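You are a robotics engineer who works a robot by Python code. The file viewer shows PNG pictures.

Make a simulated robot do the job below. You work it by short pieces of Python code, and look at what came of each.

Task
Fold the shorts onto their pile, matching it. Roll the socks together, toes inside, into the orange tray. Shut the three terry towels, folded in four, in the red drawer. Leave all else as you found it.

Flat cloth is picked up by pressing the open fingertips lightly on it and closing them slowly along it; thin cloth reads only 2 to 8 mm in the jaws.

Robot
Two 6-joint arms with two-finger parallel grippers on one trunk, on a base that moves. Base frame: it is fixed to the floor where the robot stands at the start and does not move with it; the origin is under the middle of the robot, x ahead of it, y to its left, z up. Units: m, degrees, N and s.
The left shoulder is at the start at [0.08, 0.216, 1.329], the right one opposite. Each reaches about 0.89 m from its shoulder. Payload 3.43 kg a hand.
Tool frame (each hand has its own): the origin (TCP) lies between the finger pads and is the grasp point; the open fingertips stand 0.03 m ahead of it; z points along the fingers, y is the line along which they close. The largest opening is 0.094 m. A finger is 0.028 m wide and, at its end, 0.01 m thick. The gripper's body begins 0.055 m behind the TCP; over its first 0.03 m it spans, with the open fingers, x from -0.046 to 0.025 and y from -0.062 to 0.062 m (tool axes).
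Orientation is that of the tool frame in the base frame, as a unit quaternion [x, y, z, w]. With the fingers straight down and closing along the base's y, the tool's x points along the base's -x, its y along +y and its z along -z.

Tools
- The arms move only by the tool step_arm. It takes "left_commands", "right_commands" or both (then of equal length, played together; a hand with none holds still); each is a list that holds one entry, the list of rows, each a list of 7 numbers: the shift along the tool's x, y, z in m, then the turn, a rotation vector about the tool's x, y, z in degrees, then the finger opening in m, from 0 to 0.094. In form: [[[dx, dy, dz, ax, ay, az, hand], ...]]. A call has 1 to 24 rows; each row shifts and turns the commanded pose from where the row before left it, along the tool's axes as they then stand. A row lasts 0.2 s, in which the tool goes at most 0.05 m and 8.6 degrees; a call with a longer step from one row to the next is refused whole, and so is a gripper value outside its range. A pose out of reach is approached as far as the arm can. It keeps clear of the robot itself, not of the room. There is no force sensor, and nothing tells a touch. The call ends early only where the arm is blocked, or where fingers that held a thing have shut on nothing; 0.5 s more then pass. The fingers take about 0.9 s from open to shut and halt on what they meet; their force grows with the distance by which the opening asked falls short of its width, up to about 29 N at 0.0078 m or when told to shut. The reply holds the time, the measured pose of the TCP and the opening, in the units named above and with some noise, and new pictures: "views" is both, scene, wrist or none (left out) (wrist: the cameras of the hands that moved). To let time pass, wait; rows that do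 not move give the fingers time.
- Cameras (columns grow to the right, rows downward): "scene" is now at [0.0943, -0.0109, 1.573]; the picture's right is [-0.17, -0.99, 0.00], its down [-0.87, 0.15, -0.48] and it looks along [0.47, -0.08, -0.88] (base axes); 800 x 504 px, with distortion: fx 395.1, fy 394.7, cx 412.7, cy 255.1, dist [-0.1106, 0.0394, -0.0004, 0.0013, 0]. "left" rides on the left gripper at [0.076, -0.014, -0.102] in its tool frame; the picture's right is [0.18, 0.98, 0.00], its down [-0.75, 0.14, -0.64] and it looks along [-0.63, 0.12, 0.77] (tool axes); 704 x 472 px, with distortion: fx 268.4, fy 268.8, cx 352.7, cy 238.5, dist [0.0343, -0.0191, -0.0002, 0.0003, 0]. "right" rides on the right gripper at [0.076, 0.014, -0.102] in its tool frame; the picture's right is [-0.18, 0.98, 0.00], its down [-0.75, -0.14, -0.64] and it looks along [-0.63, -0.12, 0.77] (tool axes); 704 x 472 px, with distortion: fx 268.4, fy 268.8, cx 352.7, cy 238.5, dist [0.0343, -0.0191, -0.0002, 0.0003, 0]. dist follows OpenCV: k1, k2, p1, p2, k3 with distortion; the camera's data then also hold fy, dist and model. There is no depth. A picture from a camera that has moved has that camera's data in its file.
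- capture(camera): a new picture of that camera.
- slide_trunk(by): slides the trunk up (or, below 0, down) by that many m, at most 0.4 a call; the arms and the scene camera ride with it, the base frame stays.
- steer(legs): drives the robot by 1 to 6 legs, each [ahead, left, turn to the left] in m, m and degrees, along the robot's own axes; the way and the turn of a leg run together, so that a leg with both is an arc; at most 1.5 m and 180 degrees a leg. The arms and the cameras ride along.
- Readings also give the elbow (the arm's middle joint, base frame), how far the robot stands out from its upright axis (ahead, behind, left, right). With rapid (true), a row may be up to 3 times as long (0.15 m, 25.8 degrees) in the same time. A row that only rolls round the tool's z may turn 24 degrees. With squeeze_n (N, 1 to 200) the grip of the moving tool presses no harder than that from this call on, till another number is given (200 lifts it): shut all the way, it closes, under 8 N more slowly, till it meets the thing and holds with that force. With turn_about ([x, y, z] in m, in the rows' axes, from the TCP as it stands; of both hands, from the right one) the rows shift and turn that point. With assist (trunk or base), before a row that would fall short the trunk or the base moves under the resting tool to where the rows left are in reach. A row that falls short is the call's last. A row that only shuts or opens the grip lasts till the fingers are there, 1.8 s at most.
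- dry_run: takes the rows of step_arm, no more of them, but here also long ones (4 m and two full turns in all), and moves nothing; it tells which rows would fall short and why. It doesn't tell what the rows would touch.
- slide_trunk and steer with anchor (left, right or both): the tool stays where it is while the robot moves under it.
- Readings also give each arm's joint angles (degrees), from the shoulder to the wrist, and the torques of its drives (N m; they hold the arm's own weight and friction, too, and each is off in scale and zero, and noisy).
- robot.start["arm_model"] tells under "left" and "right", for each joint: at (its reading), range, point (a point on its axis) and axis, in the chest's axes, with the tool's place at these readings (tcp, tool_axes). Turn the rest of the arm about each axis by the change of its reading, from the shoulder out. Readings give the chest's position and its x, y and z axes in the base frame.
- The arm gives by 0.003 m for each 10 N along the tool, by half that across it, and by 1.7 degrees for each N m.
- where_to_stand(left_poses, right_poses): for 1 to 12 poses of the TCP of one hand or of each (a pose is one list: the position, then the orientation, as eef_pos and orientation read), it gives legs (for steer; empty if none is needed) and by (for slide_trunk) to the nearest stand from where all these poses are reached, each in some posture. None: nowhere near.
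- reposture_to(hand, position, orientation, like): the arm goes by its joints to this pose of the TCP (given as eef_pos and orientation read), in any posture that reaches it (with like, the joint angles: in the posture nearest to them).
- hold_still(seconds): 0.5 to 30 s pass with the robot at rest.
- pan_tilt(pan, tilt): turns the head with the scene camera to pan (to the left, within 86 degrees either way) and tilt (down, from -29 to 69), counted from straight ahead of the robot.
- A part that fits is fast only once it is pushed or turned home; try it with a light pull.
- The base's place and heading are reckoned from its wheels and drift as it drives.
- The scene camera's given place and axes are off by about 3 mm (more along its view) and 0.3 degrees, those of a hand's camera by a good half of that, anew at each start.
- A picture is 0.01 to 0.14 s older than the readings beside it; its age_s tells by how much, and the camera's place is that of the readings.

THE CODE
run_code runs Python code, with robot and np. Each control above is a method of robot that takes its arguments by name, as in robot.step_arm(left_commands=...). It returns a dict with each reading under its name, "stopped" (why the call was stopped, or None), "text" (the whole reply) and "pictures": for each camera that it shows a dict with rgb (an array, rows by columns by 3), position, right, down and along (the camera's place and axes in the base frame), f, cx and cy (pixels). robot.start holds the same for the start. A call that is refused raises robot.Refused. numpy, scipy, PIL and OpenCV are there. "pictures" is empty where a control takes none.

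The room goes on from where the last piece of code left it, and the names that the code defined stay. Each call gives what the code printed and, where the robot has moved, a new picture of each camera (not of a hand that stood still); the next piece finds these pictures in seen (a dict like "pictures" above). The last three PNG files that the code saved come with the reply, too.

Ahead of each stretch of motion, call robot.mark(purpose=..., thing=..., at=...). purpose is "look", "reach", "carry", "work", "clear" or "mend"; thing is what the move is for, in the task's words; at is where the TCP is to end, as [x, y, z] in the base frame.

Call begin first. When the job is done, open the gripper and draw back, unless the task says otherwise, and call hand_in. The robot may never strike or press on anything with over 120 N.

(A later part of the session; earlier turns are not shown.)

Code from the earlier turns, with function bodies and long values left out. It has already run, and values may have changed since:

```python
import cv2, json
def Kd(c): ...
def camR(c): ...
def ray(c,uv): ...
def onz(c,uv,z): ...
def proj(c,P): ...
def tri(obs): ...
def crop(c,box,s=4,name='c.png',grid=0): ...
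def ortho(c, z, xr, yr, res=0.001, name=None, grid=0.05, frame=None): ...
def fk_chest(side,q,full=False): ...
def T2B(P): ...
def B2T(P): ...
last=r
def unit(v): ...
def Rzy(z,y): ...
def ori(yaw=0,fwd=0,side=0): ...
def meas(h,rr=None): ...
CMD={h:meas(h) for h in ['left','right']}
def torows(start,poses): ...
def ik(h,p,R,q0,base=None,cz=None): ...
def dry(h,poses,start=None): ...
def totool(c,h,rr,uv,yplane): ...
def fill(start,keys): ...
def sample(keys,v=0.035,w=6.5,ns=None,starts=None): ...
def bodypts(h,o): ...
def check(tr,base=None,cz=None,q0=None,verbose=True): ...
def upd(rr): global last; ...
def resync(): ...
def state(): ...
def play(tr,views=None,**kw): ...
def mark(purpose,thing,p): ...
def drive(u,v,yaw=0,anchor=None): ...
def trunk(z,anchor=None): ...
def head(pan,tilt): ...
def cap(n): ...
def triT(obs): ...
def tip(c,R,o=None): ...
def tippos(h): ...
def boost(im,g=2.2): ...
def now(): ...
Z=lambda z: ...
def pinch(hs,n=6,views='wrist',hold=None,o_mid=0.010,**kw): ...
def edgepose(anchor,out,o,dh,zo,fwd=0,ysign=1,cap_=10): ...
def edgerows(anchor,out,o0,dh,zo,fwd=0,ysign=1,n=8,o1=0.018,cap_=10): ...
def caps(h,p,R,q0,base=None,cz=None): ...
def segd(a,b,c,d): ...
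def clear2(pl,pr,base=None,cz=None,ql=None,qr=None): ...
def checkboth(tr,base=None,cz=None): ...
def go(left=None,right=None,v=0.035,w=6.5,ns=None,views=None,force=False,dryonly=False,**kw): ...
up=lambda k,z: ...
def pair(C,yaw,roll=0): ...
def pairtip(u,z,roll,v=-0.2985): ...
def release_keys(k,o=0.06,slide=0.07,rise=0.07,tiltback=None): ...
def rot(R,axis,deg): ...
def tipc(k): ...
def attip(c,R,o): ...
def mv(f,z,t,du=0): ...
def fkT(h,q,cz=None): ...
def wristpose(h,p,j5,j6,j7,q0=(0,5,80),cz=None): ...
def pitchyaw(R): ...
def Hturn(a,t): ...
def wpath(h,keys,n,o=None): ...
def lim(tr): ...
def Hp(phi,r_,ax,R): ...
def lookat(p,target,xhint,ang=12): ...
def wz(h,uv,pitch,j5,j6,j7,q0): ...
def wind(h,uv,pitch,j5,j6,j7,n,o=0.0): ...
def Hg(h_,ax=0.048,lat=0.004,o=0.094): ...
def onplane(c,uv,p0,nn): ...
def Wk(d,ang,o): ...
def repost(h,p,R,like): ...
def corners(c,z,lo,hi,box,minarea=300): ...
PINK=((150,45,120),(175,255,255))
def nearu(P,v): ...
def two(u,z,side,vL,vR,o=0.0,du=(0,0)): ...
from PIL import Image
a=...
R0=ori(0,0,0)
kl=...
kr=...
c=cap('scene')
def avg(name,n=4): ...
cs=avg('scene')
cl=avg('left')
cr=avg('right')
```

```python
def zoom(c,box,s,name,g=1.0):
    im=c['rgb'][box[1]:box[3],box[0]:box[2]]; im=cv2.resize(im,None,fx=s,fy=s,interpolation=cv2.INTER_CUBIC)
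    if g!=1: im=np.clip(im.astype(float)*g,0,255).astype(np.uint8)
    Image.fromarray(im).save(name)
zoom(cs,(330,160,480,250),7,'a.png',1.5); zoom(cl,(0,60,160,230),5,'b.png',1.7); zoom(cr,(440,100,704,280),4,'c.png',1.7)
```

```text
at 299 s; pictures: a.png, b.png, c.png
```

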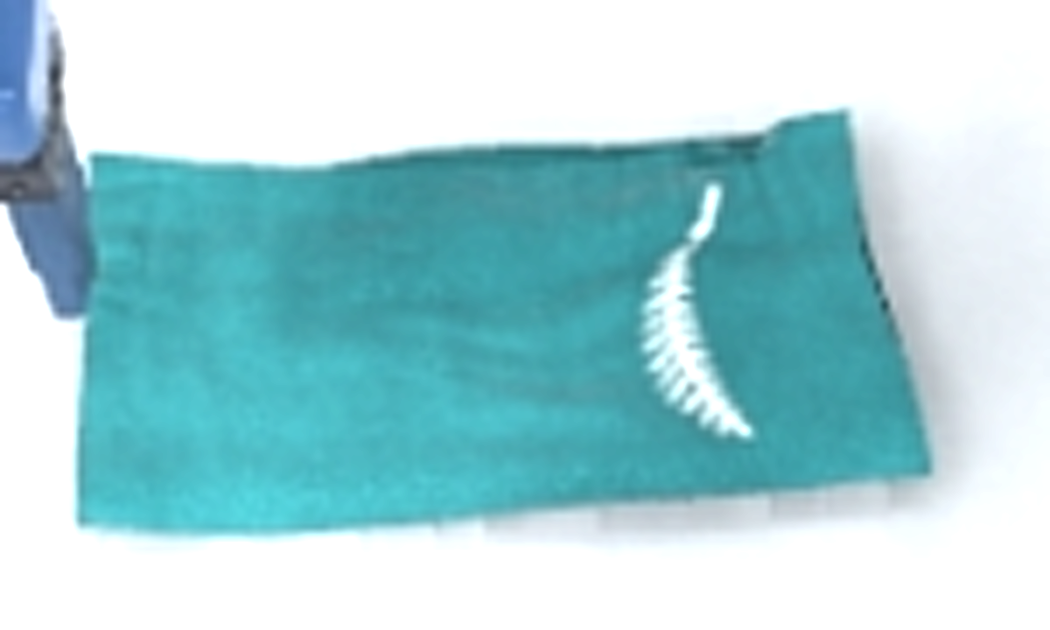

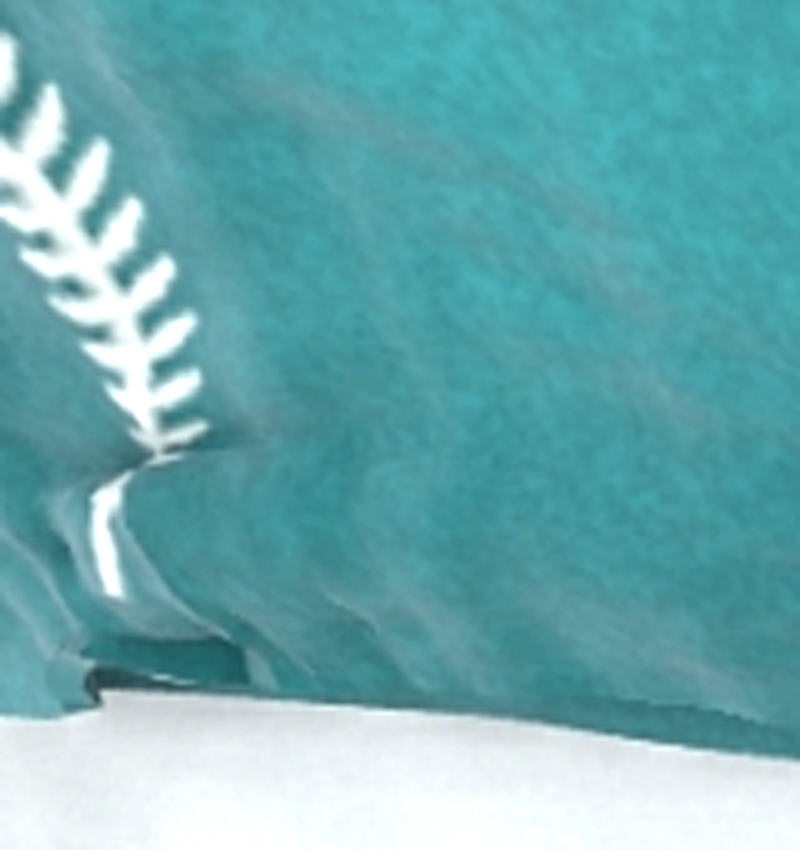

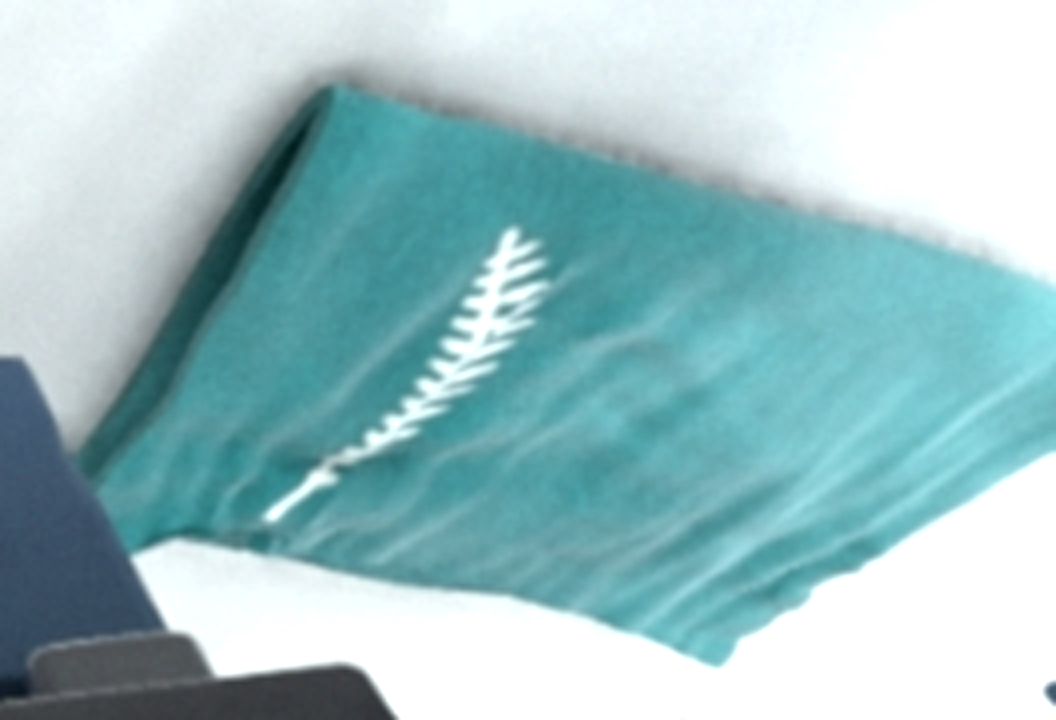

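```python
mark('reach','teal towel',(0.885,0.74,0.83))
anc=(0.885,0.757-0.032); out=(-0.04,1)
k=edgepose(anc,out,0.06,0.0055,0.797,ysign=1)
rr=go(left=[up(k,0.02),k],v=[0.03,0.012])
rows=edgerows(anc,out,0.06,0.0055,0.797,ysign=1,n=7,o1=0.018)
print(check({'left':rows}))
rr=play({'left':rows},'both'); state()
```

```text
left n 4 margin 7 (0, array([  -5.,   12.,    0.,   96.,    3., -108.,    7.])) jump 5 D 0.537 tipz 0.796 bodyz 0.879 elbz 1.01 umax 0.935 qend [  -5.   11.    0.   89.    5. -100.    8.]
arm gap (0.297, (3, 3), 1)
left n 9 margin 16 (0, array([ -5.,  11.,   0.,  89.,   6., -99.,   9.])) jump 1 D 0.541 tipz 0.795 bodyz 0.872 elbz 1.01 umax 0.936 qend [ -5.  11.   0.  88.  10. -98.   9.]
True
left [0.8849 0.7378 0.833 ] err [ 0.4 -1.2  4.7] ang 0.6 open 0.009 q [-5.3, 11.2, 0.0, 89.4, 10.2, -98.6, 9.6] tq [-1.14, 6.58, 0.06, 1.72, -0.79, -0.03, -0.07]
right [0.8736 0.347  0.9286] err [-1.9 -0.4 -0.9] ang 0.2 open 0.0545 q [7.8, 9.3, 0.0, 109.7, 6.6, -111.1, -35.4] tq [-0.16, 10.45, -0.15, 7.84, 0.4, 0.14, -0.09]
t 303.0 chest [0.3767 0.5994 1.3603] yaw -0.50
at 303 s; pictures: scene, left
```

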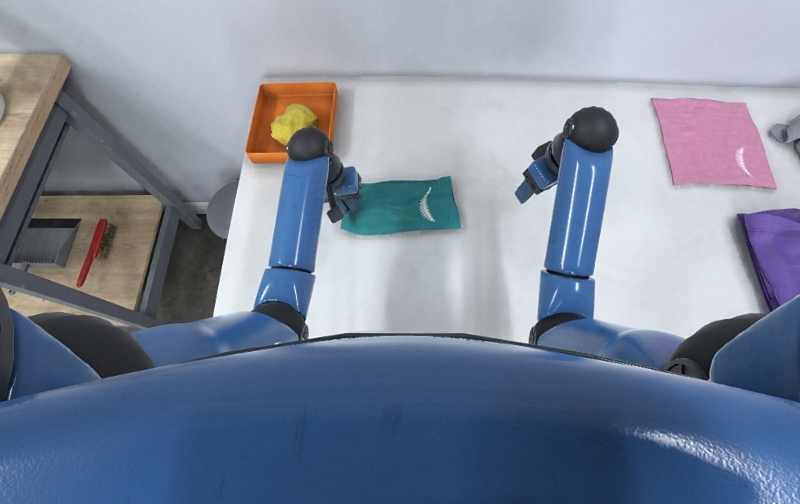

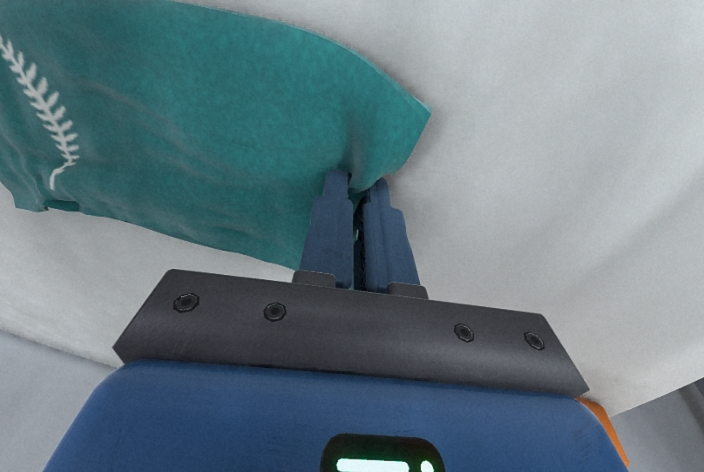

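```python
print(tippos('left'))
mark('work','teal towel',(0.90,0.53,0.85))
ks=[]
for a,side,yaw in [(20,-8,2),(50,-5,3),(80,0,4),(110,6,5),(135,11,6),(155,15,7)]:
    r=0.100
    v=0.629+r*np.cos(np.radians(a)); z=0.803+r*np.sin(np.radians(a)); u=0.885+0.015*(0.729-v)/0.2
    ks.append(attip((u,v,z),ori(yaw,4,side),0.0))
rr=go(left=ks,v=0.025,views='both'); state()
ortho(cap('scene'),0.803,(0.70,1.02),(0.42,0.85),0.0006,'o.png',0.05,frame=T2B)
Image.fromarray(cap('right')['rgb']).save('r.png')
```

```text
[0.8839 0.7324 0.8035]
left n 12 margin 2 (6, array([ -25.,   20.,    0.,   95.,   -4., -113.,   28.])) jump 9 D 0.622 tipz 0.820 bodyz 0.895 elbz 1.01 umax 0.950 qend [ -38.   33.    0.   62.  -14. -103.   43.]
arm gap (0.045, (2, 3), 11)
left [0.8981 0.5303 0.873 ] err [-0.2 -0.1 -1.2] ang 0.3 open 0.008 q [-37.8, 33.2, 0.0, 62.3, -13.4, -103.0, 43.3] tq [-1.24, 16.44, -0.42, 5.73, -0.51, -0.27, -0.1]
right [0.8744 0.3478 0.9284] err [-1.   0.4 -1.1] ang 0.2 open 0.0545 q [7.8, 9.3, 0.0, 109.7, 6.6, -111.1, -35.4] tq [-0.05, 10.47, -0.11, 7.55, 0.33, 0.22, -0.08]
t 306.0 chest [0.3779 0.6003 1.3603] yaw -0.50
at 306 s; pictures: scene, left, o.png, r.png
```

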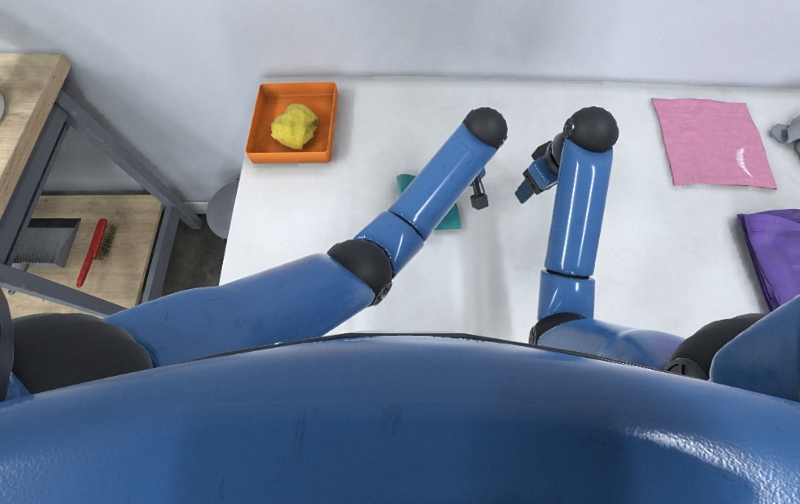

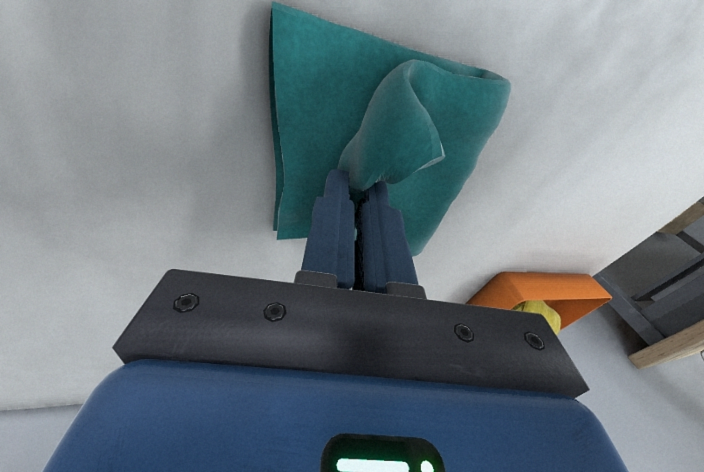

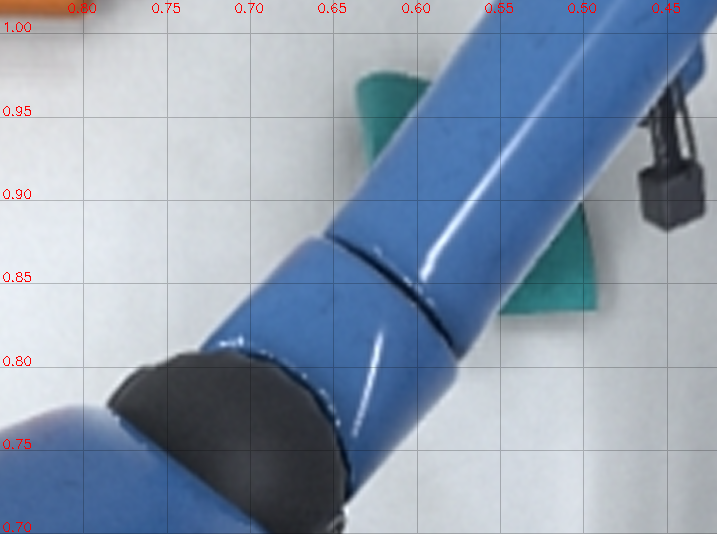

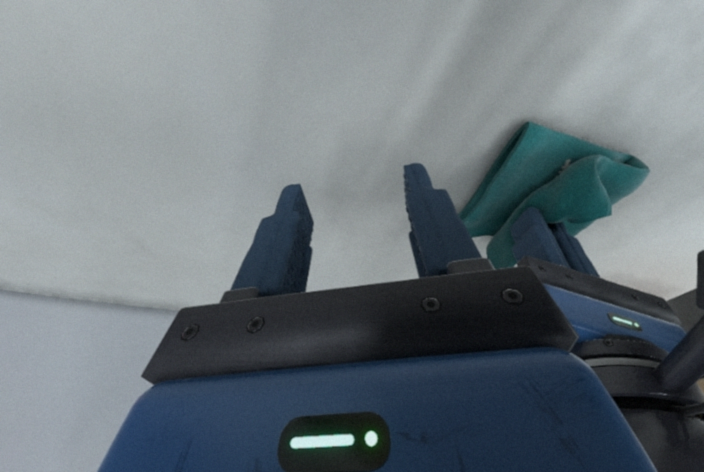

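```python
q=np.array(last['left_joint angles']); p,R,_=CMD['left']
for bv in [0.55,0.5,0.45,0.4,0.35,0.3]:
  for bu in [0.378,0.34]:
    s=ik('left',p,R,q,(bu,bv,0),1.36); out_=[bu,bv,s[0].round(0),round(s[1])]
    for side in (45,60,70):
        k=attip((0.90,0.525,0.84),ori(7,4,side),0); s2=ik('left',k[0],k[1],s[0],(bu,bv,0),1.36)
        out_.append(None if s2 is None else (round(s2[1]),round(s2[3],3),s2[0][4:].round(0)))
    print(*out_)
```

```text
0.378 0.55 [ -34.   28.    0.   72.  -14. -106.   38.] 9 None None None
0.34 0.55 [ -32.   34.    0.   61.  -14. -101.   37.] 14 None None None
0.378 0.5 [ -29.   23.    0.   79.  -15. -107.   33.] 8 (10, np.float64(0.676), array([ -33., -105.,   47.])) None None
0.34 0.5 [ -27.   29.    0.   69.  -15. -103.   32.] 12 None None None
0.378 0.45 [ -24.   19.    0.   84.  -16. -108.   27.] 7 (5, np.float64(0.651), array([ -37., -110.,   39.])) None None
0.34 0.45 [ -22.   25.    0.   75.  -16. -104.   26.] 11 (14, np.float64(0.678), array([ -36., -101.,   43.])) None None
0.378 0.4 [ -18.   17.    0.   89.  -16. -107.   21.] 8 (5, np.float64(0.629), array([ -40., -110.,   32.])) (7, np.float64(0.678), array([ -46., -108.,   44.])) None
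0.34 0.4 [ -17.   23.    0.   80.  -16. -104.   20.] 11 (10, np.float64(0.656), array([ -39., -105.,   34.])) None None
0.378 0.35 [ -12.   15.    0.   92.  -16. -107.   15.] 8 (6, np.float64(0.61), array([ -42., -109.,   26.])) (6, np.float64(0.658), array([ -51., -109.,   35.])) None
0.34 0.35 [ -11.   21.    0.   83.  -16. -104.   15.] 11 (10, np.float64(0.638), array([ -41., -105.,   28.])) None None
0.378 0.3 [  -5.   13.    0.   93.  -16. -105.    8.] 10 (8, np.float64(0.595), array([ -43., -107.,   20.])) (7, np.float64(0.641), array([ -54., -108.,   28.])) (8, np.float64(0.673), array([ -59., -107.,   38.]))
0.34 0.3 [  -5.   19.    0.   84.  -16. -103.    9.] 12 (12, np.float64(0.624), array([ -43., -103.,   22.])) (13, np.float64(0.669), array([ -53., -102.,   33.])) None
at 306 s; pictures: none, as the robot has not moved
```

```python
mark('work','teal towel',(0.90,0.505,0.852))
rr=drive(0.378,0.28,0,anchor='left'); state(); print(tippos('left'))
ks=[attip((0.90,0.535,0.845),ori(7,4,45),0.0),attip((0.90,0.531,0.842),ori(7,4,70),0.0)]
CMD['left']=(CMD['left'][0],CMD['left'][1],0.0)
rr=go(left=ks,w=7.5,views='both'); state()
ortho(cap('scene'),0.803,(0.70,1.02),(0.35,0.78),0.0006,'o.png',0.05,frame=T2B)
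```

```text
left [0.8972 0.5309 0.873 ] err [0. 0. 0.] ang 0.0 open 0.008 q [-3.0, 13.1, 0.0, 93.4, -16.0, -104.8, 6.2] tq [-0.65, 11.92, -0.19, 5.03, -0.7, 0.07, -0.08]
right [0.8749 0.0327 0.9283] err [0. 0. 0.] ang 0.0 open 0.0545 q [7.8, 9.3, 0.0, 109.7, 6.6, -111.1, -35.4] tq [-0.35, 10.15, 0.32, 7.72, 0.43, 0.21, -0.1]
t 312.8 chest [0.3775 0.2834 1.3603] yaw 0.00
[0.8868 0.5374 0.8433]
left n 8 margin 8 (7, array([ -22.,   30.,    0.,   39.,  -61., -107.,   34.])) jump 14 D 0.665 tipz 0.832 bodyz 0.811 elbz 1.02 umax 0.968 qend [ -22.   30.    0.   39.  -61. -107.   34.]
arm gap (0.2, (2, 3), 7)
left [0.9022 0.5031 0.8522] err [-0.6  0.1 -0. ] ang 0.3 open 0.0073 q [-22.1, 30.0, 0.0, 40.1, -60.6, -107.0, 33.3] tq [-1.26, 15.46, -0.41, 4.29, -1.35, -0.59, -0.03]
right [0.8748 0.0333 0.9284] err [-0.1  0.6  0.1] ang 0.0 open 0.0545 q [7.8, 9.3, 0.0, 109.7, 6.6, -111.1, -35.4] tq [-0.14, 10.45, -0.21, 7.58, 0.42, 0.2, -0.05]
t 315.1 chest [0.3775 0.2842 1.3603] yaw 0.00
at 315 s; pictures: scene, right, left, o.png
```

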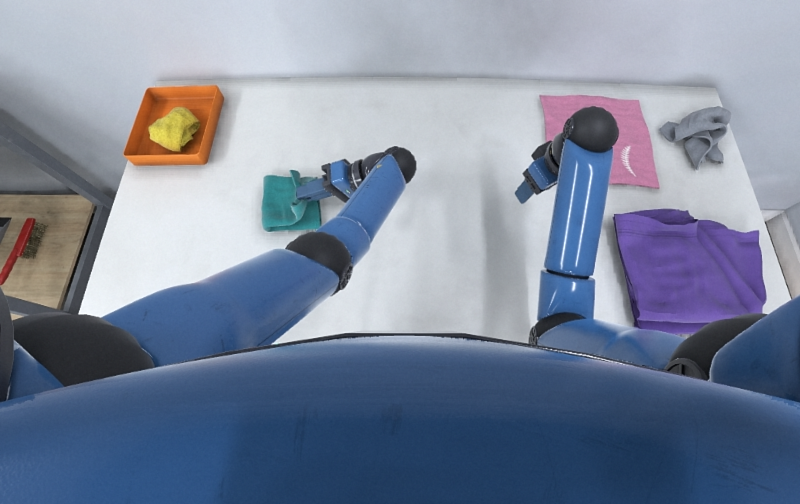

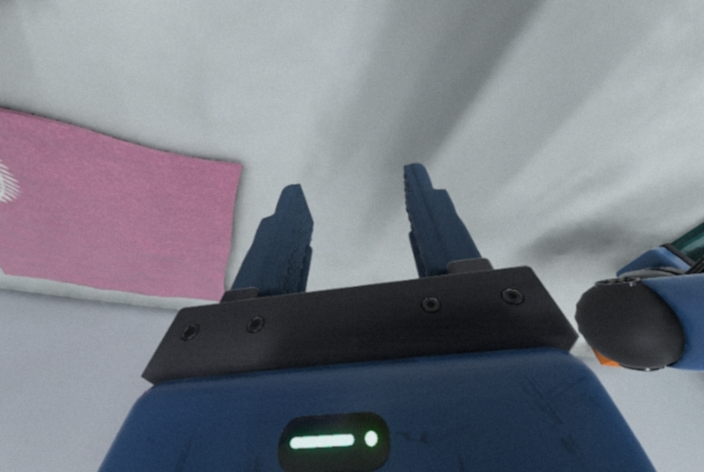

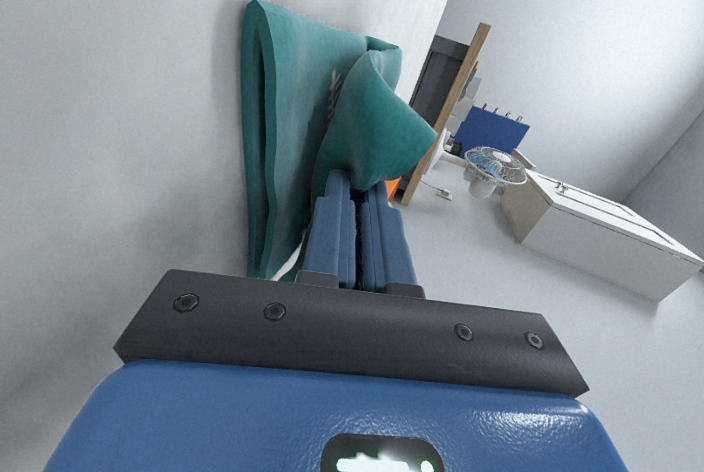

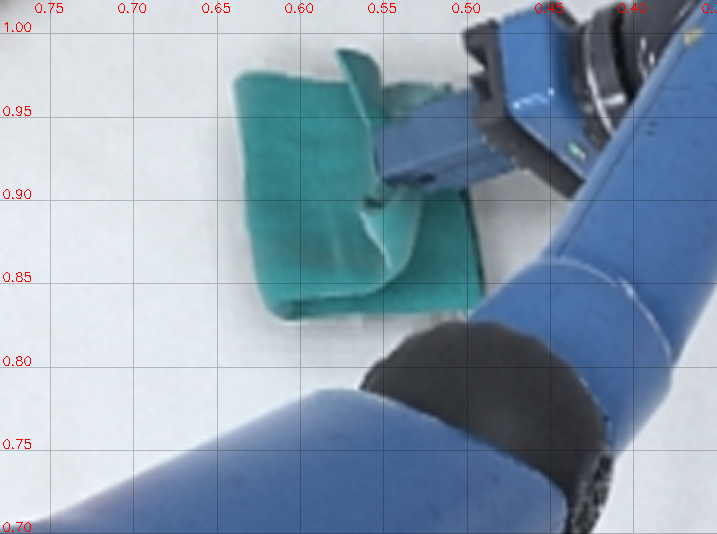

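```python
rk=release_keys(CMD['left'],o=0.065,slide=0.06,rise=0.05)
mark('work','teal towel',rk[1][0])
rr=go(left=rk[:2],ns=[1,3],views='both'); state()
ortho(cap('scene'),0.803,(0.70,1.02),(0.35,0.78),0.0006,'o.png',0.05,frame=T2B)
```

```text
left n 4 margin 5 (3, array([ -21.,   26.,    0.,   51.,  -63., -110.,   26.])) jump 5 D 0.664 tipz 0.823 bodyz 0.813 elbz 1.05 umax 0.968 qend [ -21.   26.    0.   51.  -63. -110.   26.]
arm gap (0.199, (2, 3), 0)
left [0.8994 0.5124 0.8769] err [-0.5  0.7 -0.2] ang 0.4 open 0.0648 q [-21.2, 25.6, 0.0, 52.4, -63.1, -109.9, 25.6] tq [-0.95, 14.45, -0.32, 5.04, -1.39, -0.53, -0.11]
right [0.875  0.033  0.9283] err [0.1 0.4 0. ] ang 0.0 open 0.0545 q [7.8, 9.3, 0.0, 109.7, 6.6, -111.1, -35.4] tq [-0.2, 10.32, -0.02, 7.41, 0.35, 0.26, -0.08]
t 316.6 chest [0.3777 0.2839 1.3603] yaw 0.00
at 317 s; pictures: scene, left, o.png
```

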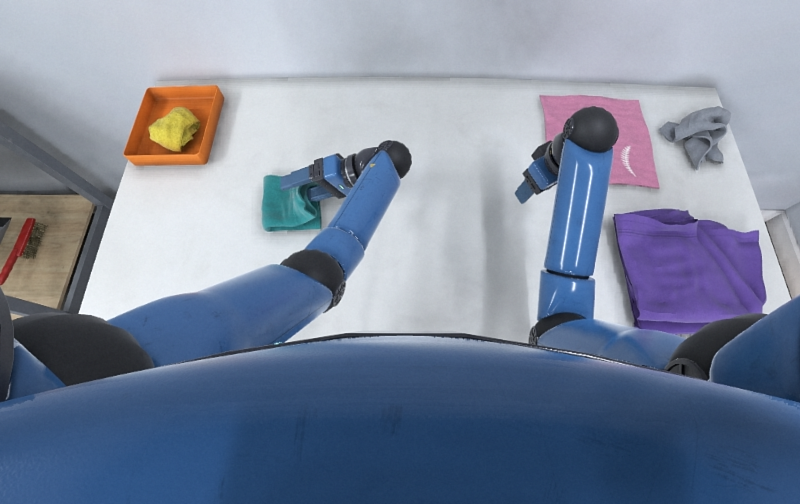

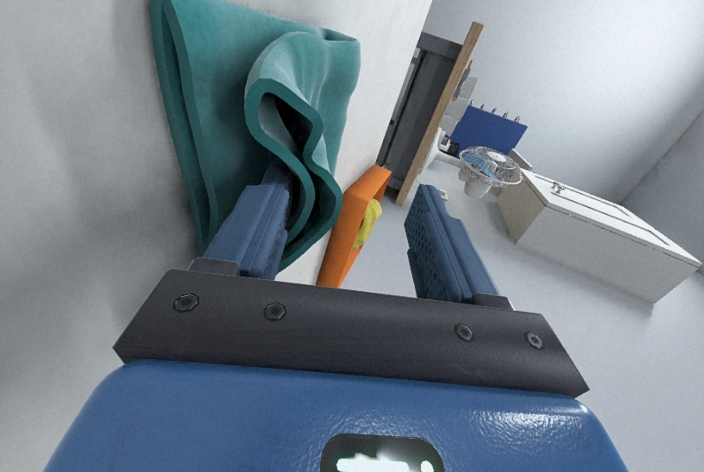

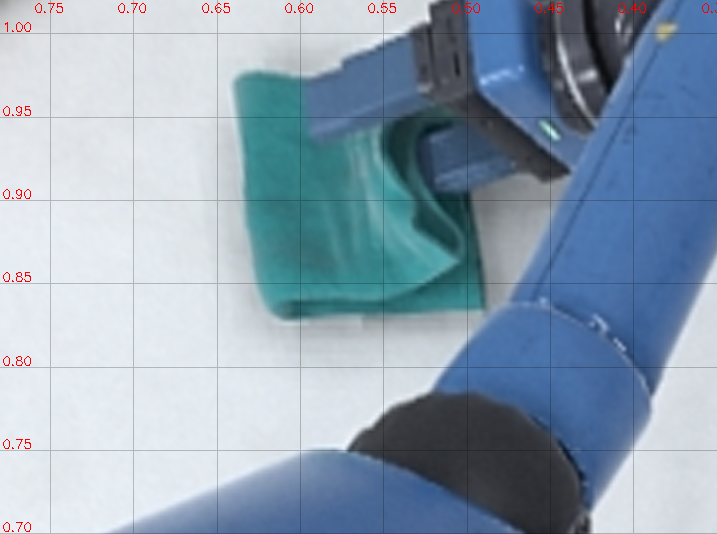

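```python
p,R,o=CMD['left']; lowtip=p+0.03*R[:,2]-R[:,1]*(o/2+0.005); print(lowtip)
def bylow(c,R,o,s=-1): return (np.array(c,float)-0.03*R[:,2]-s*R[:,1]*(o/2+0.005),R,o)
ks=[bylow(lowtip+np.array([0.003,-0.03,-0.004]),ori(7,4,64),o),bylow(lowtip+np.array([0.004,-0.06,-0.004]),ori(7,4,54),o),
    attip((0.89,0.44,0.875),ori(25,4,30),0.06),attip((0.86,0.40,0.905),ori(60,0,-10),0.06)]
mark('clear','teal towel',ks[-1][0])
rr=go(left=ks,w=7.5,v=[0.02,0.02,0.035,0.035],views='both'); state()
ortho(cap('scene'),0.808,(0.70,1.02),(0.35,0.78),0.0006,'o.png',0.05,frame=T2B)
```

```text
[0.9012 0.5274 0.8317]
left n 14 margin -5 (7, array([ -19.,   22.,    0.,   84.,  -21., -120.,   42.])) jump 6 D 0.641 tipz 0.822 bodyz 0.839 elbz 1.01 umax 0.978 qend [ -12.    7.    0.  113.    3. -111.   74.]
arm gap (0.172, (2, 3), 2)
Traceback (most recent call last):
  File "code99", line 6, in <module>
    rr=go(left=ks,w=7.5,v=[0.02,0.02,0.035,0.035],views='both'); state()
  File "code34", line 17, in go
    if (not ok or c[0]=='unreach' or c[0]<0.008) and not force: raise RuntimeError('plan not ok')
                                                                ^^^^^^^^^^^^^^^^^^^^^^^^^^^^^^^^^
RuntimeError: plan not ok
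at 317 s; pictures: none, as the robot has not moved
```

```python
ks=[bylow(lowtip+np.array([0.003,-0.03,-0.004]),ori(7,5,64),o),bylow(lowtip+np.array([0.004,-0.06,-0.004]),ori(7,9,54),o),
    attip((0.905,0.44,0.87),ori(15,20,28),0.06),attip((0.89,0.40,0.90),ori(60,8,-15),0.06)]
rr=go(left=ks,w=7.5,v=[0.02,0.02,0.035,0.035],views='both'); state()
ortho(cap('scene'),0.808,(0.70,1.02),(0.35,0.78),0.0006,'o.png',0.05,frame=T2B)
```

```text
left n 14 margin 5 (0, array([ -23.,   26.,    0.,   54.,  -59., -110.,   27.])) jump 7 D 0.640 tipz 0.821 bodyz 0.839 elbz 1.01 umax 0.966 qend [ -15.    7.    0.  112.   -4. -102.   73.]
arm gap (0.164, (2, 3), 3)
left [0.883  0.4002 0.9286] err [ 1.7 -0.2 -0.1] ang 0.2 open 0.061 q [-14.8, 7.1, 0.0, 111.5, -3.6, -101.9, 72.3] tq [-0.93, 9.9, -0.15, 5.27, -0.36, 0.3, -0.1]
right [0.875  0.033  0.9283] err [0.1 0.4 0. ] ang 0.0 open 0.0545 q [7.8, 9.3, 0.0, 109.7, 6.6, -111.1, -35.4] tq [-0.32, 10.05, 0.43, 7.59, 0.38, 0.18, -0.13]
t 320.4 chest [0.3777 0.2839 1.3603] yaw 0.00
at 320 s; pictures: scene, left, o.png
```

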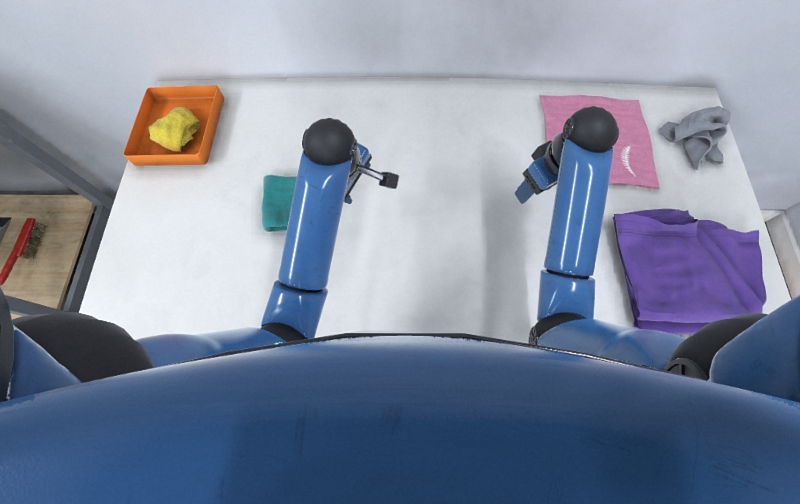

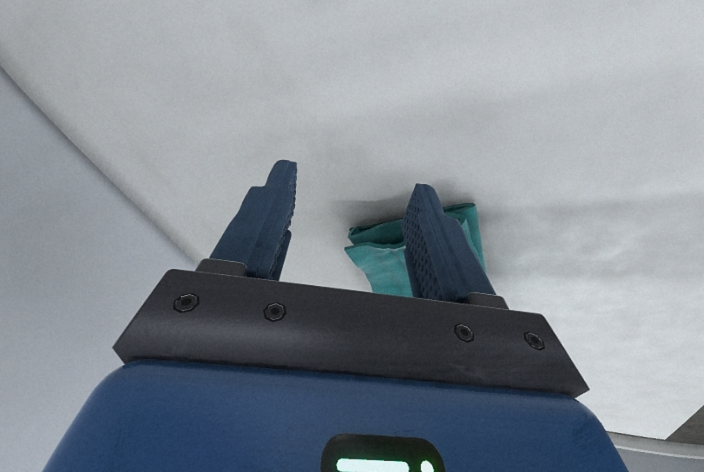

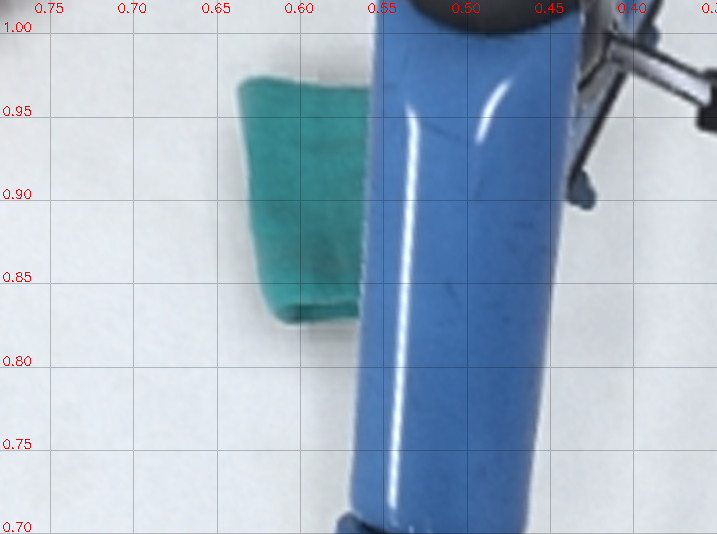

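```python
mark('reach','pink towel',(0.88,0.115,0.93))
rr=drive(0.38,0.0,0); state()
cs=avg('scene')
ortho(cs,0.803,(0.56,1.32),(-0.58,0.72),0.0011,'o.png',0.05,frame=T2B)
zoom(cs,(150,150,260,250),7,'a.png',1.2)
print(corners(cs,0.802,PINK[0],PINK[1],((0.9,1.3),(-0.4,0.1)))[0])
```

```text
left [0.8843 0.1154 0.9281] err [0. 0. 0.] ang 0.0 open 0.061 q [-14.8, 7.1, 0.0, 111.5, -3.6, -101.9, 72.3] tq [-1.23, 9.37, -0.34, 5.71, -0.22, 0.38, -0.06]
right [ 0.8779 -0.2518  0.9286] err [0. 0. 0.] ang 0.0 open 0.0545 q [7.8, 9.3, 0.0, 109.7, 6.6, -111.1, -35.4] tq [-0.46, 9.9, 0.03, 7.55, 0.27, 0.21, -0.06]
t 322.8 chest [ 0.3798 -0.0023  1.3603] yaw 0.10
{'NL': array([ 0.951, -0.044]), 'NR': array([ 0.956, -0.255]), 'FL': array([ 1.223, -0.057]), 'FR': array([ 1.216, -0.322])}
at 323 s; pictures: scene, right, left, o.png, a.png
```

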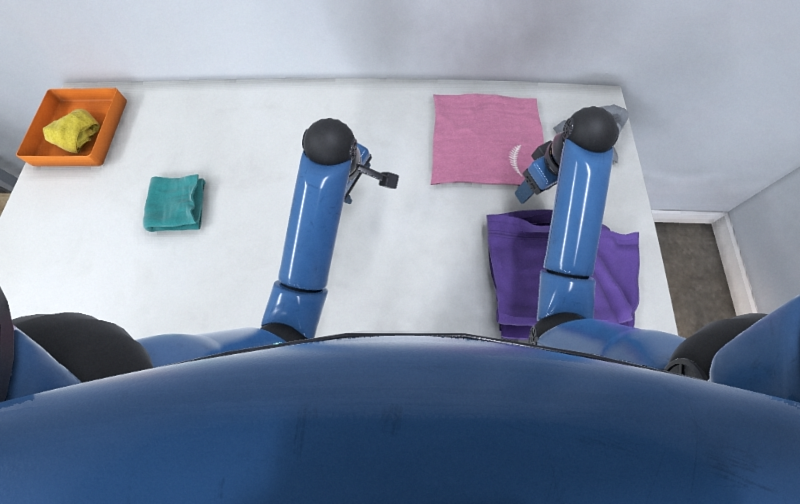

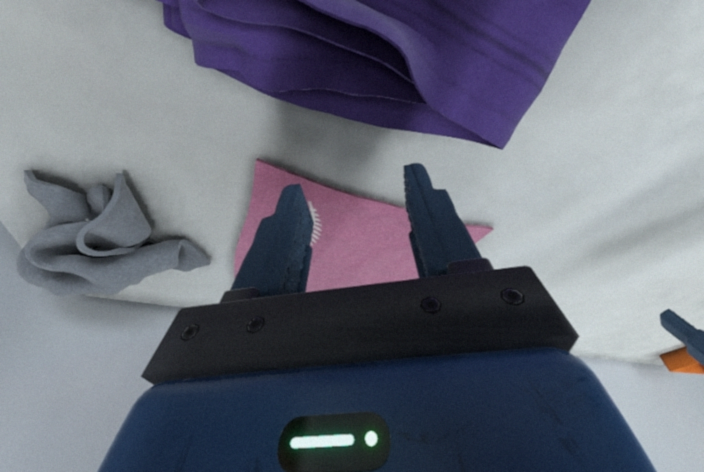

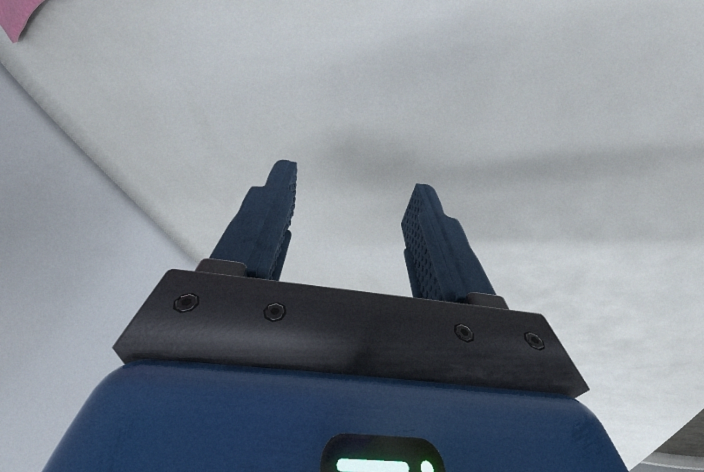

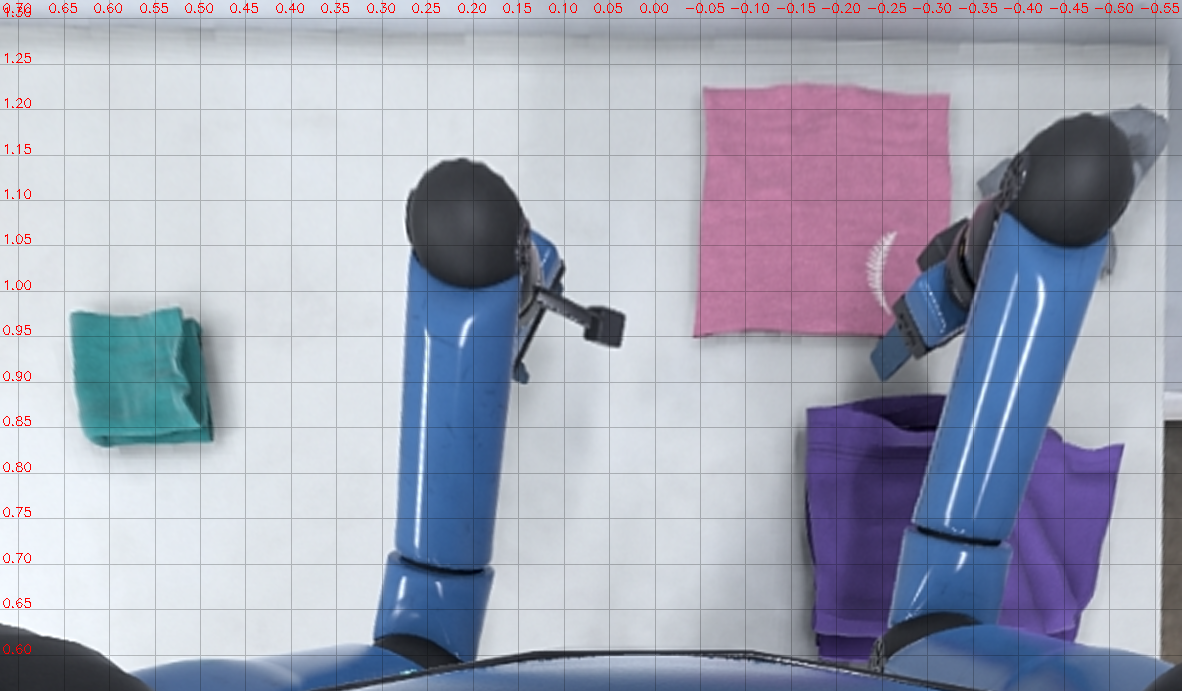

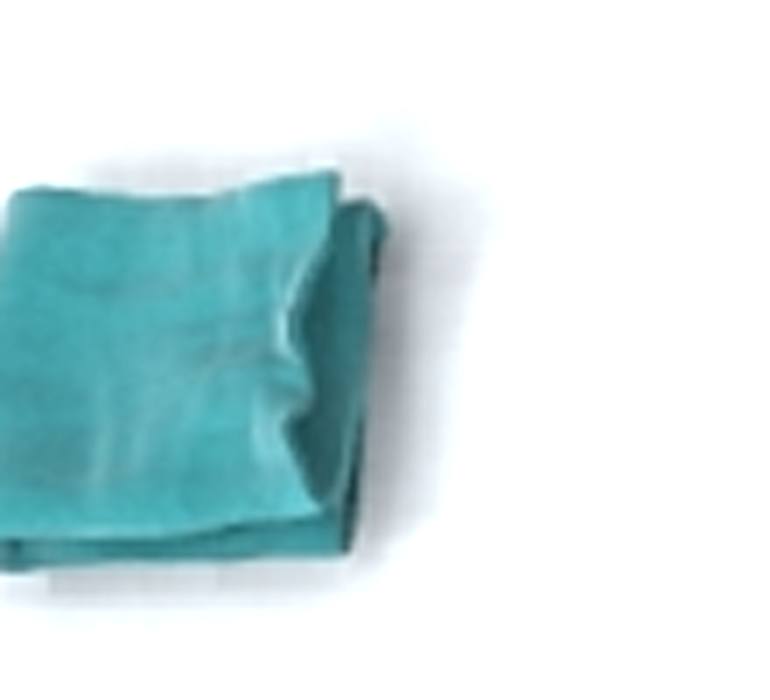

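```python
cr=avg('right')
NR=B2T(onz(cr,(257,159),0.802)); NL=B2T(onz(cr,(494,227),0.802)); print(NR,NL)
_,P=corners(cs,0.802,PINK[0],PINK[1],((0.9,1.3),(-0.4,0.1)))
for v in(-0.064,-0.1,-0.2,-0.24): print(v,nearu(P,v))
ortho(cr,0.802,(0.88,1.26),(-0.6,-0.15),0.0006,'o.png',0.05,frame=T2B)
zoom(cr,(0,140,240,320),4,'a.png',1.3)
def geo(h,k,base=None,cz=None,q=None):
    s=ik(h,k[0],k[1],np.array(last[h+'_joint angles']) if q is None else q,base,cz); return None if s is None else (round(s[1]),round(s[3],3),s[0].round(0).tolist())
for h,v in(('left',-0.064),('right',-0.295)):
    print(h,geo(h,edgepose((0.985,v),(-1,0),0.055,0.003,0.797,ysign=1)))
for vc in (0.24,0.28):
  for u,z,s in[(0.80,1.05,-45),(0.80,1.05,-55),(0.93,0.90,-15),(0.83,0.81,0)]:
    kk=two(u,z,s,vc+0.115,vc-0.115); print(vc,u,z,s,geo('left',kk[0]),geo('right',kk[1]))
print(edgepose((0.985,0),(-1,0),0.055,0.003,0.797,ysign=1)[1].round(2)); print(ori(90,0,0).round(2))
```

```text
[ 0.9474 -0.3142  0.802 ] [ 0.9518 -0.0423  0.802 ]
-0.064 0.9510000000000001
-0.1 0.956
-0.2 0.9530000000000001
-0.24 0.954
left (31, np.float64(0.648), [-30.0, 36.0, 0.0, 50.0, -2.0, -84.0, 120.0])
right (23, np.float64(0.59), [9.0, 22.0, 0.0, 73.0, 1.0, -92.0, -99.0])
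0.24 0.8 1.05 -45 (0, np.float64(0.267), [39.0, -7.0, 0.0, 147.0, 27.0, -101.0, 66.0]) (10, np.float64(0.41), [-63.0, 15.0, 0.0, 119.0, -41.0, -105.0, -49.0])
0.24 0.8 1.05 -55 (0, np.float64(0.27), [43.0, -15.0, 0.0, 147.0, 34.0, -87.0, 59.0]) (18, np.float64(0.412), [-67.0, 11.0, 0.0, 119.0, -49.0, -97.0, -44.0])
0.24 0.93 0.9 -15 (13, np.float64(0.493), [19.0, 16.0, 0.0, 101.0, 5.0, -102.0, 73.0]) (20, np.float64(0.582), [-40.0, 31.0, 0.0, 76.0, -10.0, -95.0, -52.0])
0.24 0.83 0.81 0 (11, np.float64(0.507), [21.0, 7.0, 0.0, 97.0, -0.0, -104.0, 69.0]) (19, np.float64(0.595), [-43.0, 25.0, 0.0, 72.0, 0.0, -96.0, -47.0])
0.28 0.8 1.05 -45 (4, np.float64(0.29), [46.0, -3.0, 0.0, 143.0, 31.0, -103.0, 62.0]) (10, np.float64(0.444), [-65.0, 20.0, 0.0, 112.0, -42.0, -105.0, -45.0])
0.28 0.8 1.05 -55 (5, np.float64(0.293), [50.0, -10.0, 0.0, 142.0, 39.0, -90.0, 55.0]) (19, np.float64(0.446), [-69.0, 16.0, 0.0, 111.0, -50.0, -96.0, -42.0])
0.28 0.93 0.9 -15 (14, np.float64(0.506), [24.0, 18.0, 0.0, 97.0, 6.0, -101.0, 68.0]) (23, np.float64(0.607), [-43.0, 36.0, 0.0, 68.0, -10.0, -92.0, -48.0])
0.28 0.83 0.81 0 (12, np.float64(0.52), [26.0, 9.0, 0.0, 94.0, -0.0, -103.0, 64.0]) (22, np.float64(0.619), [-46.0, 30.0, 0.0, 63.0, 0.0, -93.0, -44.0])
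[[ 0.   -1.    0.05]
 [-1.    0.    0.  ]
 [ 0.   -0.05 -1.  ]]
[[-0. -1.  0.]
 [-1.  0.  0.]
 [ 0.  0. -1.]]
at 323 s; pictures: o.png, a.png
```

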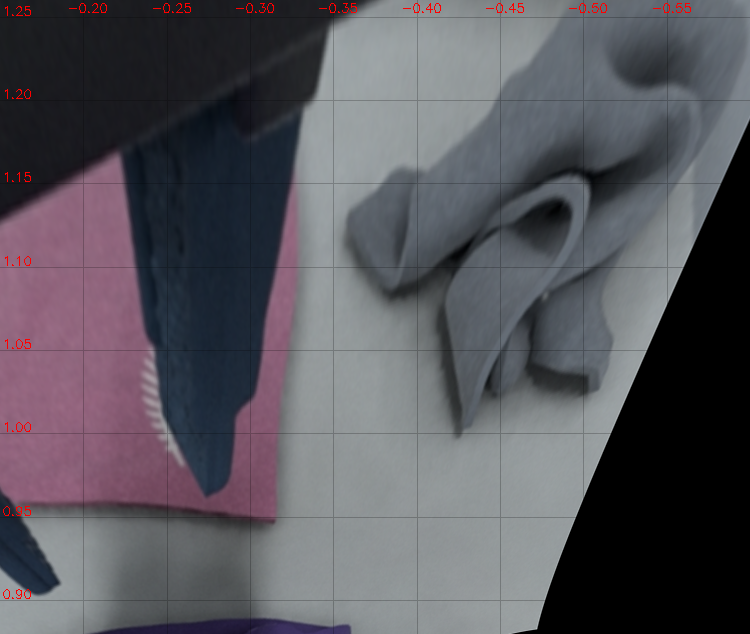

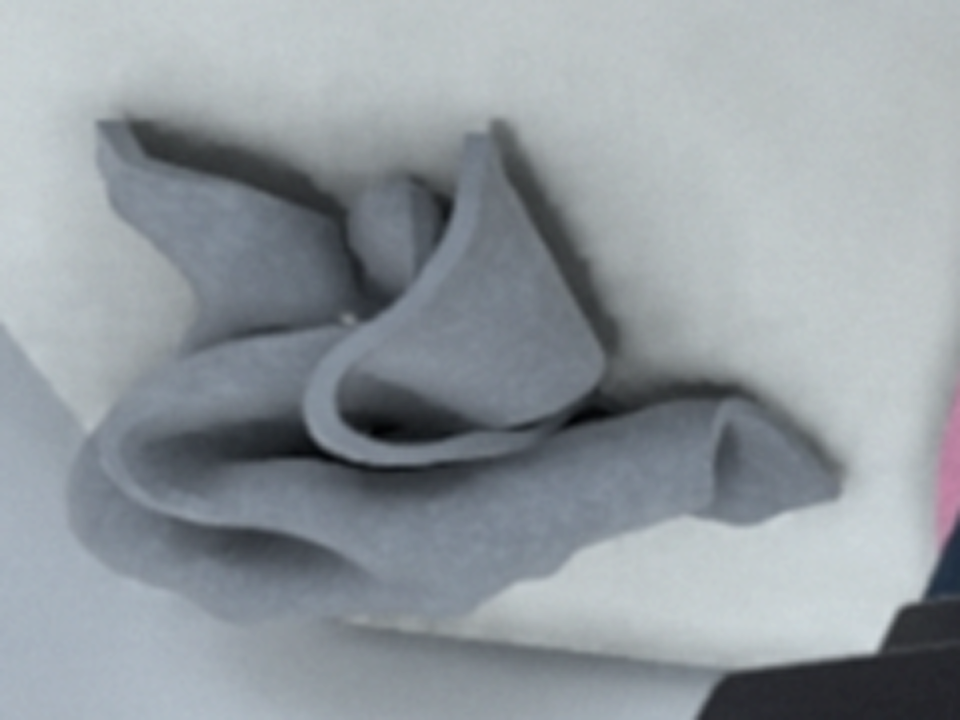

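```python
aL=(0.952+0.033,-0.062); aR=(0.950+0.033,-0.295); out=(-1,0.0)
kL=edgepose(aL,out,0.055,0.003,0.797); kR=edgepose(aR,out,0.055,0.003,0.797)
mark('reach','pink towel',(kL[0]+kR[0])/2)
mL=attip((0.94,-0.02,0.875),ori(80,0,-3),0.055); mR=attip((0.945,-0.285,0.875),ori(72,2,0),0.055)
rr=go(left=[mL,up(kL,0.018),kL],right=[mR,up(kR,0.018),kR],v=[0.035,0.03,0.012],w=7.5)
tr={'left':edgerows(aL,out,0.055,0.003,0.797,n=6),'right':edgerows(aR,out,0.055,0.003,0.797,n=6)}
assert check(tr)
rr=play(tr,'both'); state()
```

```text
left n 10 margin 10 (2, array([ -23.,   19.,    0.,   95.,   -4., -105.,   91.])) jump 10 D 0.647 tipz 0.796 bodyz 0.880 elbz 1.01 umax 1.015 qend [-30.  36.   0.  50.  -2. -84. 120.]
right n 10 margin 3 (0, array([   8.,   13.,    0.,  105.,    6., -112.,  -43.])) jump 8 D 0.588 tipz 0.796 bodyz 0.880 elbz 1.02 umax 1.018 qend [  9.  22.   0.  74.   1. -93. -99.]
arm gap (0.082, (5, 4), 8)
left n 8 margin 32 (0, array([-29.,  37.,   0.,  49.,  -2., -83., 119.])) jump 2 D 0.651 tipz 0.795 bodyz 0.872 elbz 1.09 umax 1.024 qend [-30.  35.   0.  52.  -5. -78. 120.]
right n 8 margin 23 (0, array([  9.,  22.,   0.,  73.,   1., -92., -99.])) jump 2 D 0.593 tipz 0.795 bodyz 0.872 elbz 1.04 umax 1.022 qend [  9.  21.   0.  75.   2. -86. -99.]
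left [ 0.9702 -0.064   0.8313] err [-1. -2.  3.] ang 0.5 open 0.0047 q [-30.3, 34.6, 0.0, 53.0, -5.3, -79.1, 120.9] tq [-0.94, 14.81, -0.35, 4.29, -0.44, 0.09, 0.03]
right [ 0.9691 -0.2963  0.832 ] err [-0.1 -1.3  3.7] ang 0.6 open 0.0063 q [9.3, 20.4, 0.0, 76.1, 1.4, -86.8, -99.4] tq [-0.53, 10.23, 0.05, 5.55, 0.28, 0.34, -0.13]
t 327.5 chest [ 0.3776 -0.0038  1.3603] yaw 0.10
at 328 s; pictures: scene, right, left
```

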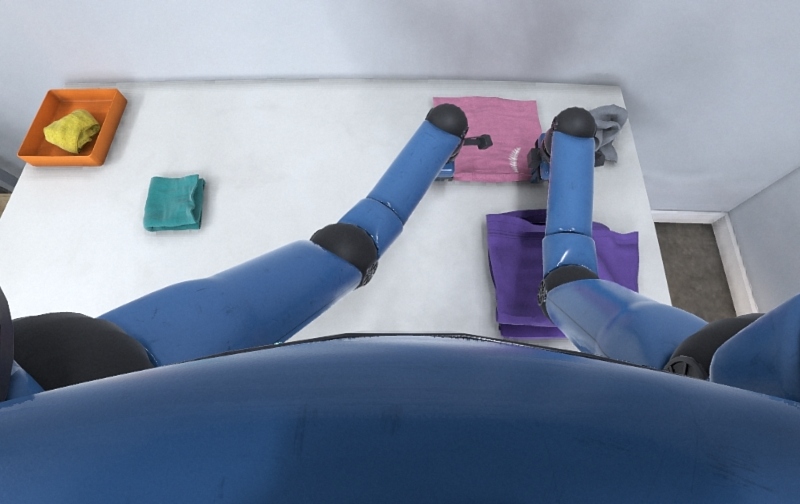

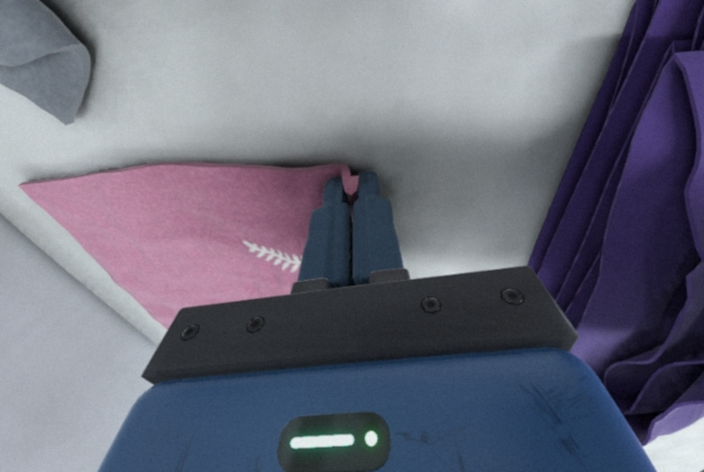

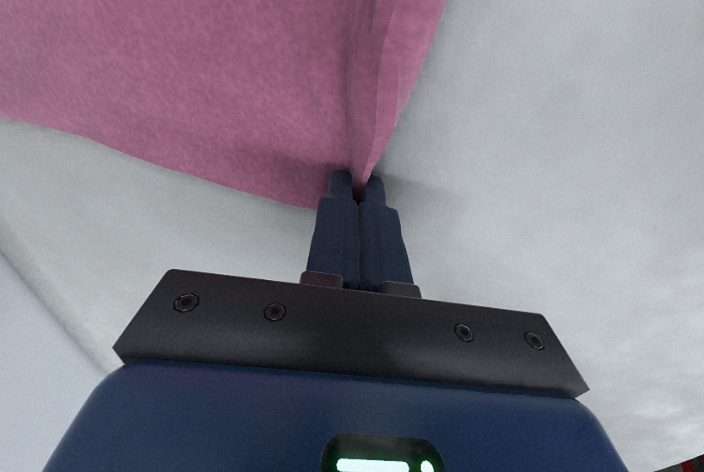

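```python
W=0.116; vc0=-0.1785; vc=0.255
def pair(u,z,side,v,o=0.0): return two(u,z,side,v+W,v-W,o)
ks=[pair(0.99,0.86,-5,vc0),pair(1.01,0.96,-22,vc0+0.01),pair(1.0,1.04,-38,vc0+0.07),pair(0.92,1.06,-46,0.10),pair(0.83,1.055,-50,vc)]
mark('carry','pink towel',(0.81,vc,1.075))
rr=go(left=[k[0] for k in ks],right=[k[1] for k in ks],v=0.035,views='both'); state()
```

```text
left n 20 margin 5 (18, array([ 31.,  -4.,   0., 142.,  23., -94.,  70.])) jump 10 D 0.642 tipz 0.829 bodyz 0.907 elbz 1.00 umax 1.044 qend [ 39.  -4.   0. 142.  29. -94.  65.]
right n 20 margin 15 (3, array([   9.,   24.,    0.,   92.,    2., -100.,  -98.])) jump 8 D 0.583 tipz 0.829 bodyz 0.907 elbz 1.01 umax 1.044 qend [-62.  17.   0. 114. -43. -99. -48.]
arm gap (0.081, (5, 4), 0)
fell short ['right'] t: 332.0
left_eef_pos: [0.7067, 0.532, 1.0746]
left_orientation: [0.701, -0.573, 0.274, -0.326]
left_opening: 0.0045
left_joint angles: [39.5, -5.0, 0.0, 142.5, 30.9, -94.7, 64.0]
left_joint torques: [5.85, 8.66, -0.28, 4.01, -4.4, 2.72, -0.01]
left_elbow: [0.404, 0.311, 0.996]
right_eef_pos: [0.7796, 0.2936, 1.0777]
right_orientation: [0.715, -0.564, 0.249, -0.331]
right_opening: 0.0045
right_joint angles: [-57.2, 15.8, 0.0, 117.5, -38.7, -98.0, -51.5]
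right_joint torques: [8.18, 6.39, 0.07, 8.14, -4.19, -2.01, -0.07]
right_elbow: [0.543, 0.013, 1.022]
right hand out of reach, approached as far as the arm can: row 20 (row 20: the arm would meet the robot's body; short by 0.034 m and 1.0 degrees)
left joints allow a turn about the tool's z of: [230.0, -100.0]
right joints allow a turn about the tool's z of: [220.0, -120.0]
trunk travel left (down, up): [-0.692, 0.148]
robot x, y, heading: [0.3718, 0.076, 12.8]
stands out: [0.48, 0.4, 0.42, 0.33]
chest position: [0.371, 0.0791, 1.3603]
chest axes: [[0.9747, 0.2234, 0.0], [-0.2234, 0.9747, 0.0], [0.0, 0.0, 1.0]]
head pan, tilt: [0.0, 68.8]
Traceback (most recent call last):
  File "code104", line 5, in <module>
    rr=go(left=[k[0] for k in ks],right=[k[1] for k in ks],v=0.035,views='both'); state()
  File "code34", line 18, in go
    return play(tr,views,**kw)
  File "code10", line 74, in play
    print('fell short',bad,rr['text']); resync(); raise RuntimeError('short')
                                                  ^^^^^^^^^^^^^^^^^^^^^^^^^^^
RuntimeError: short
at 333 s; pictures: scene, right, left
```

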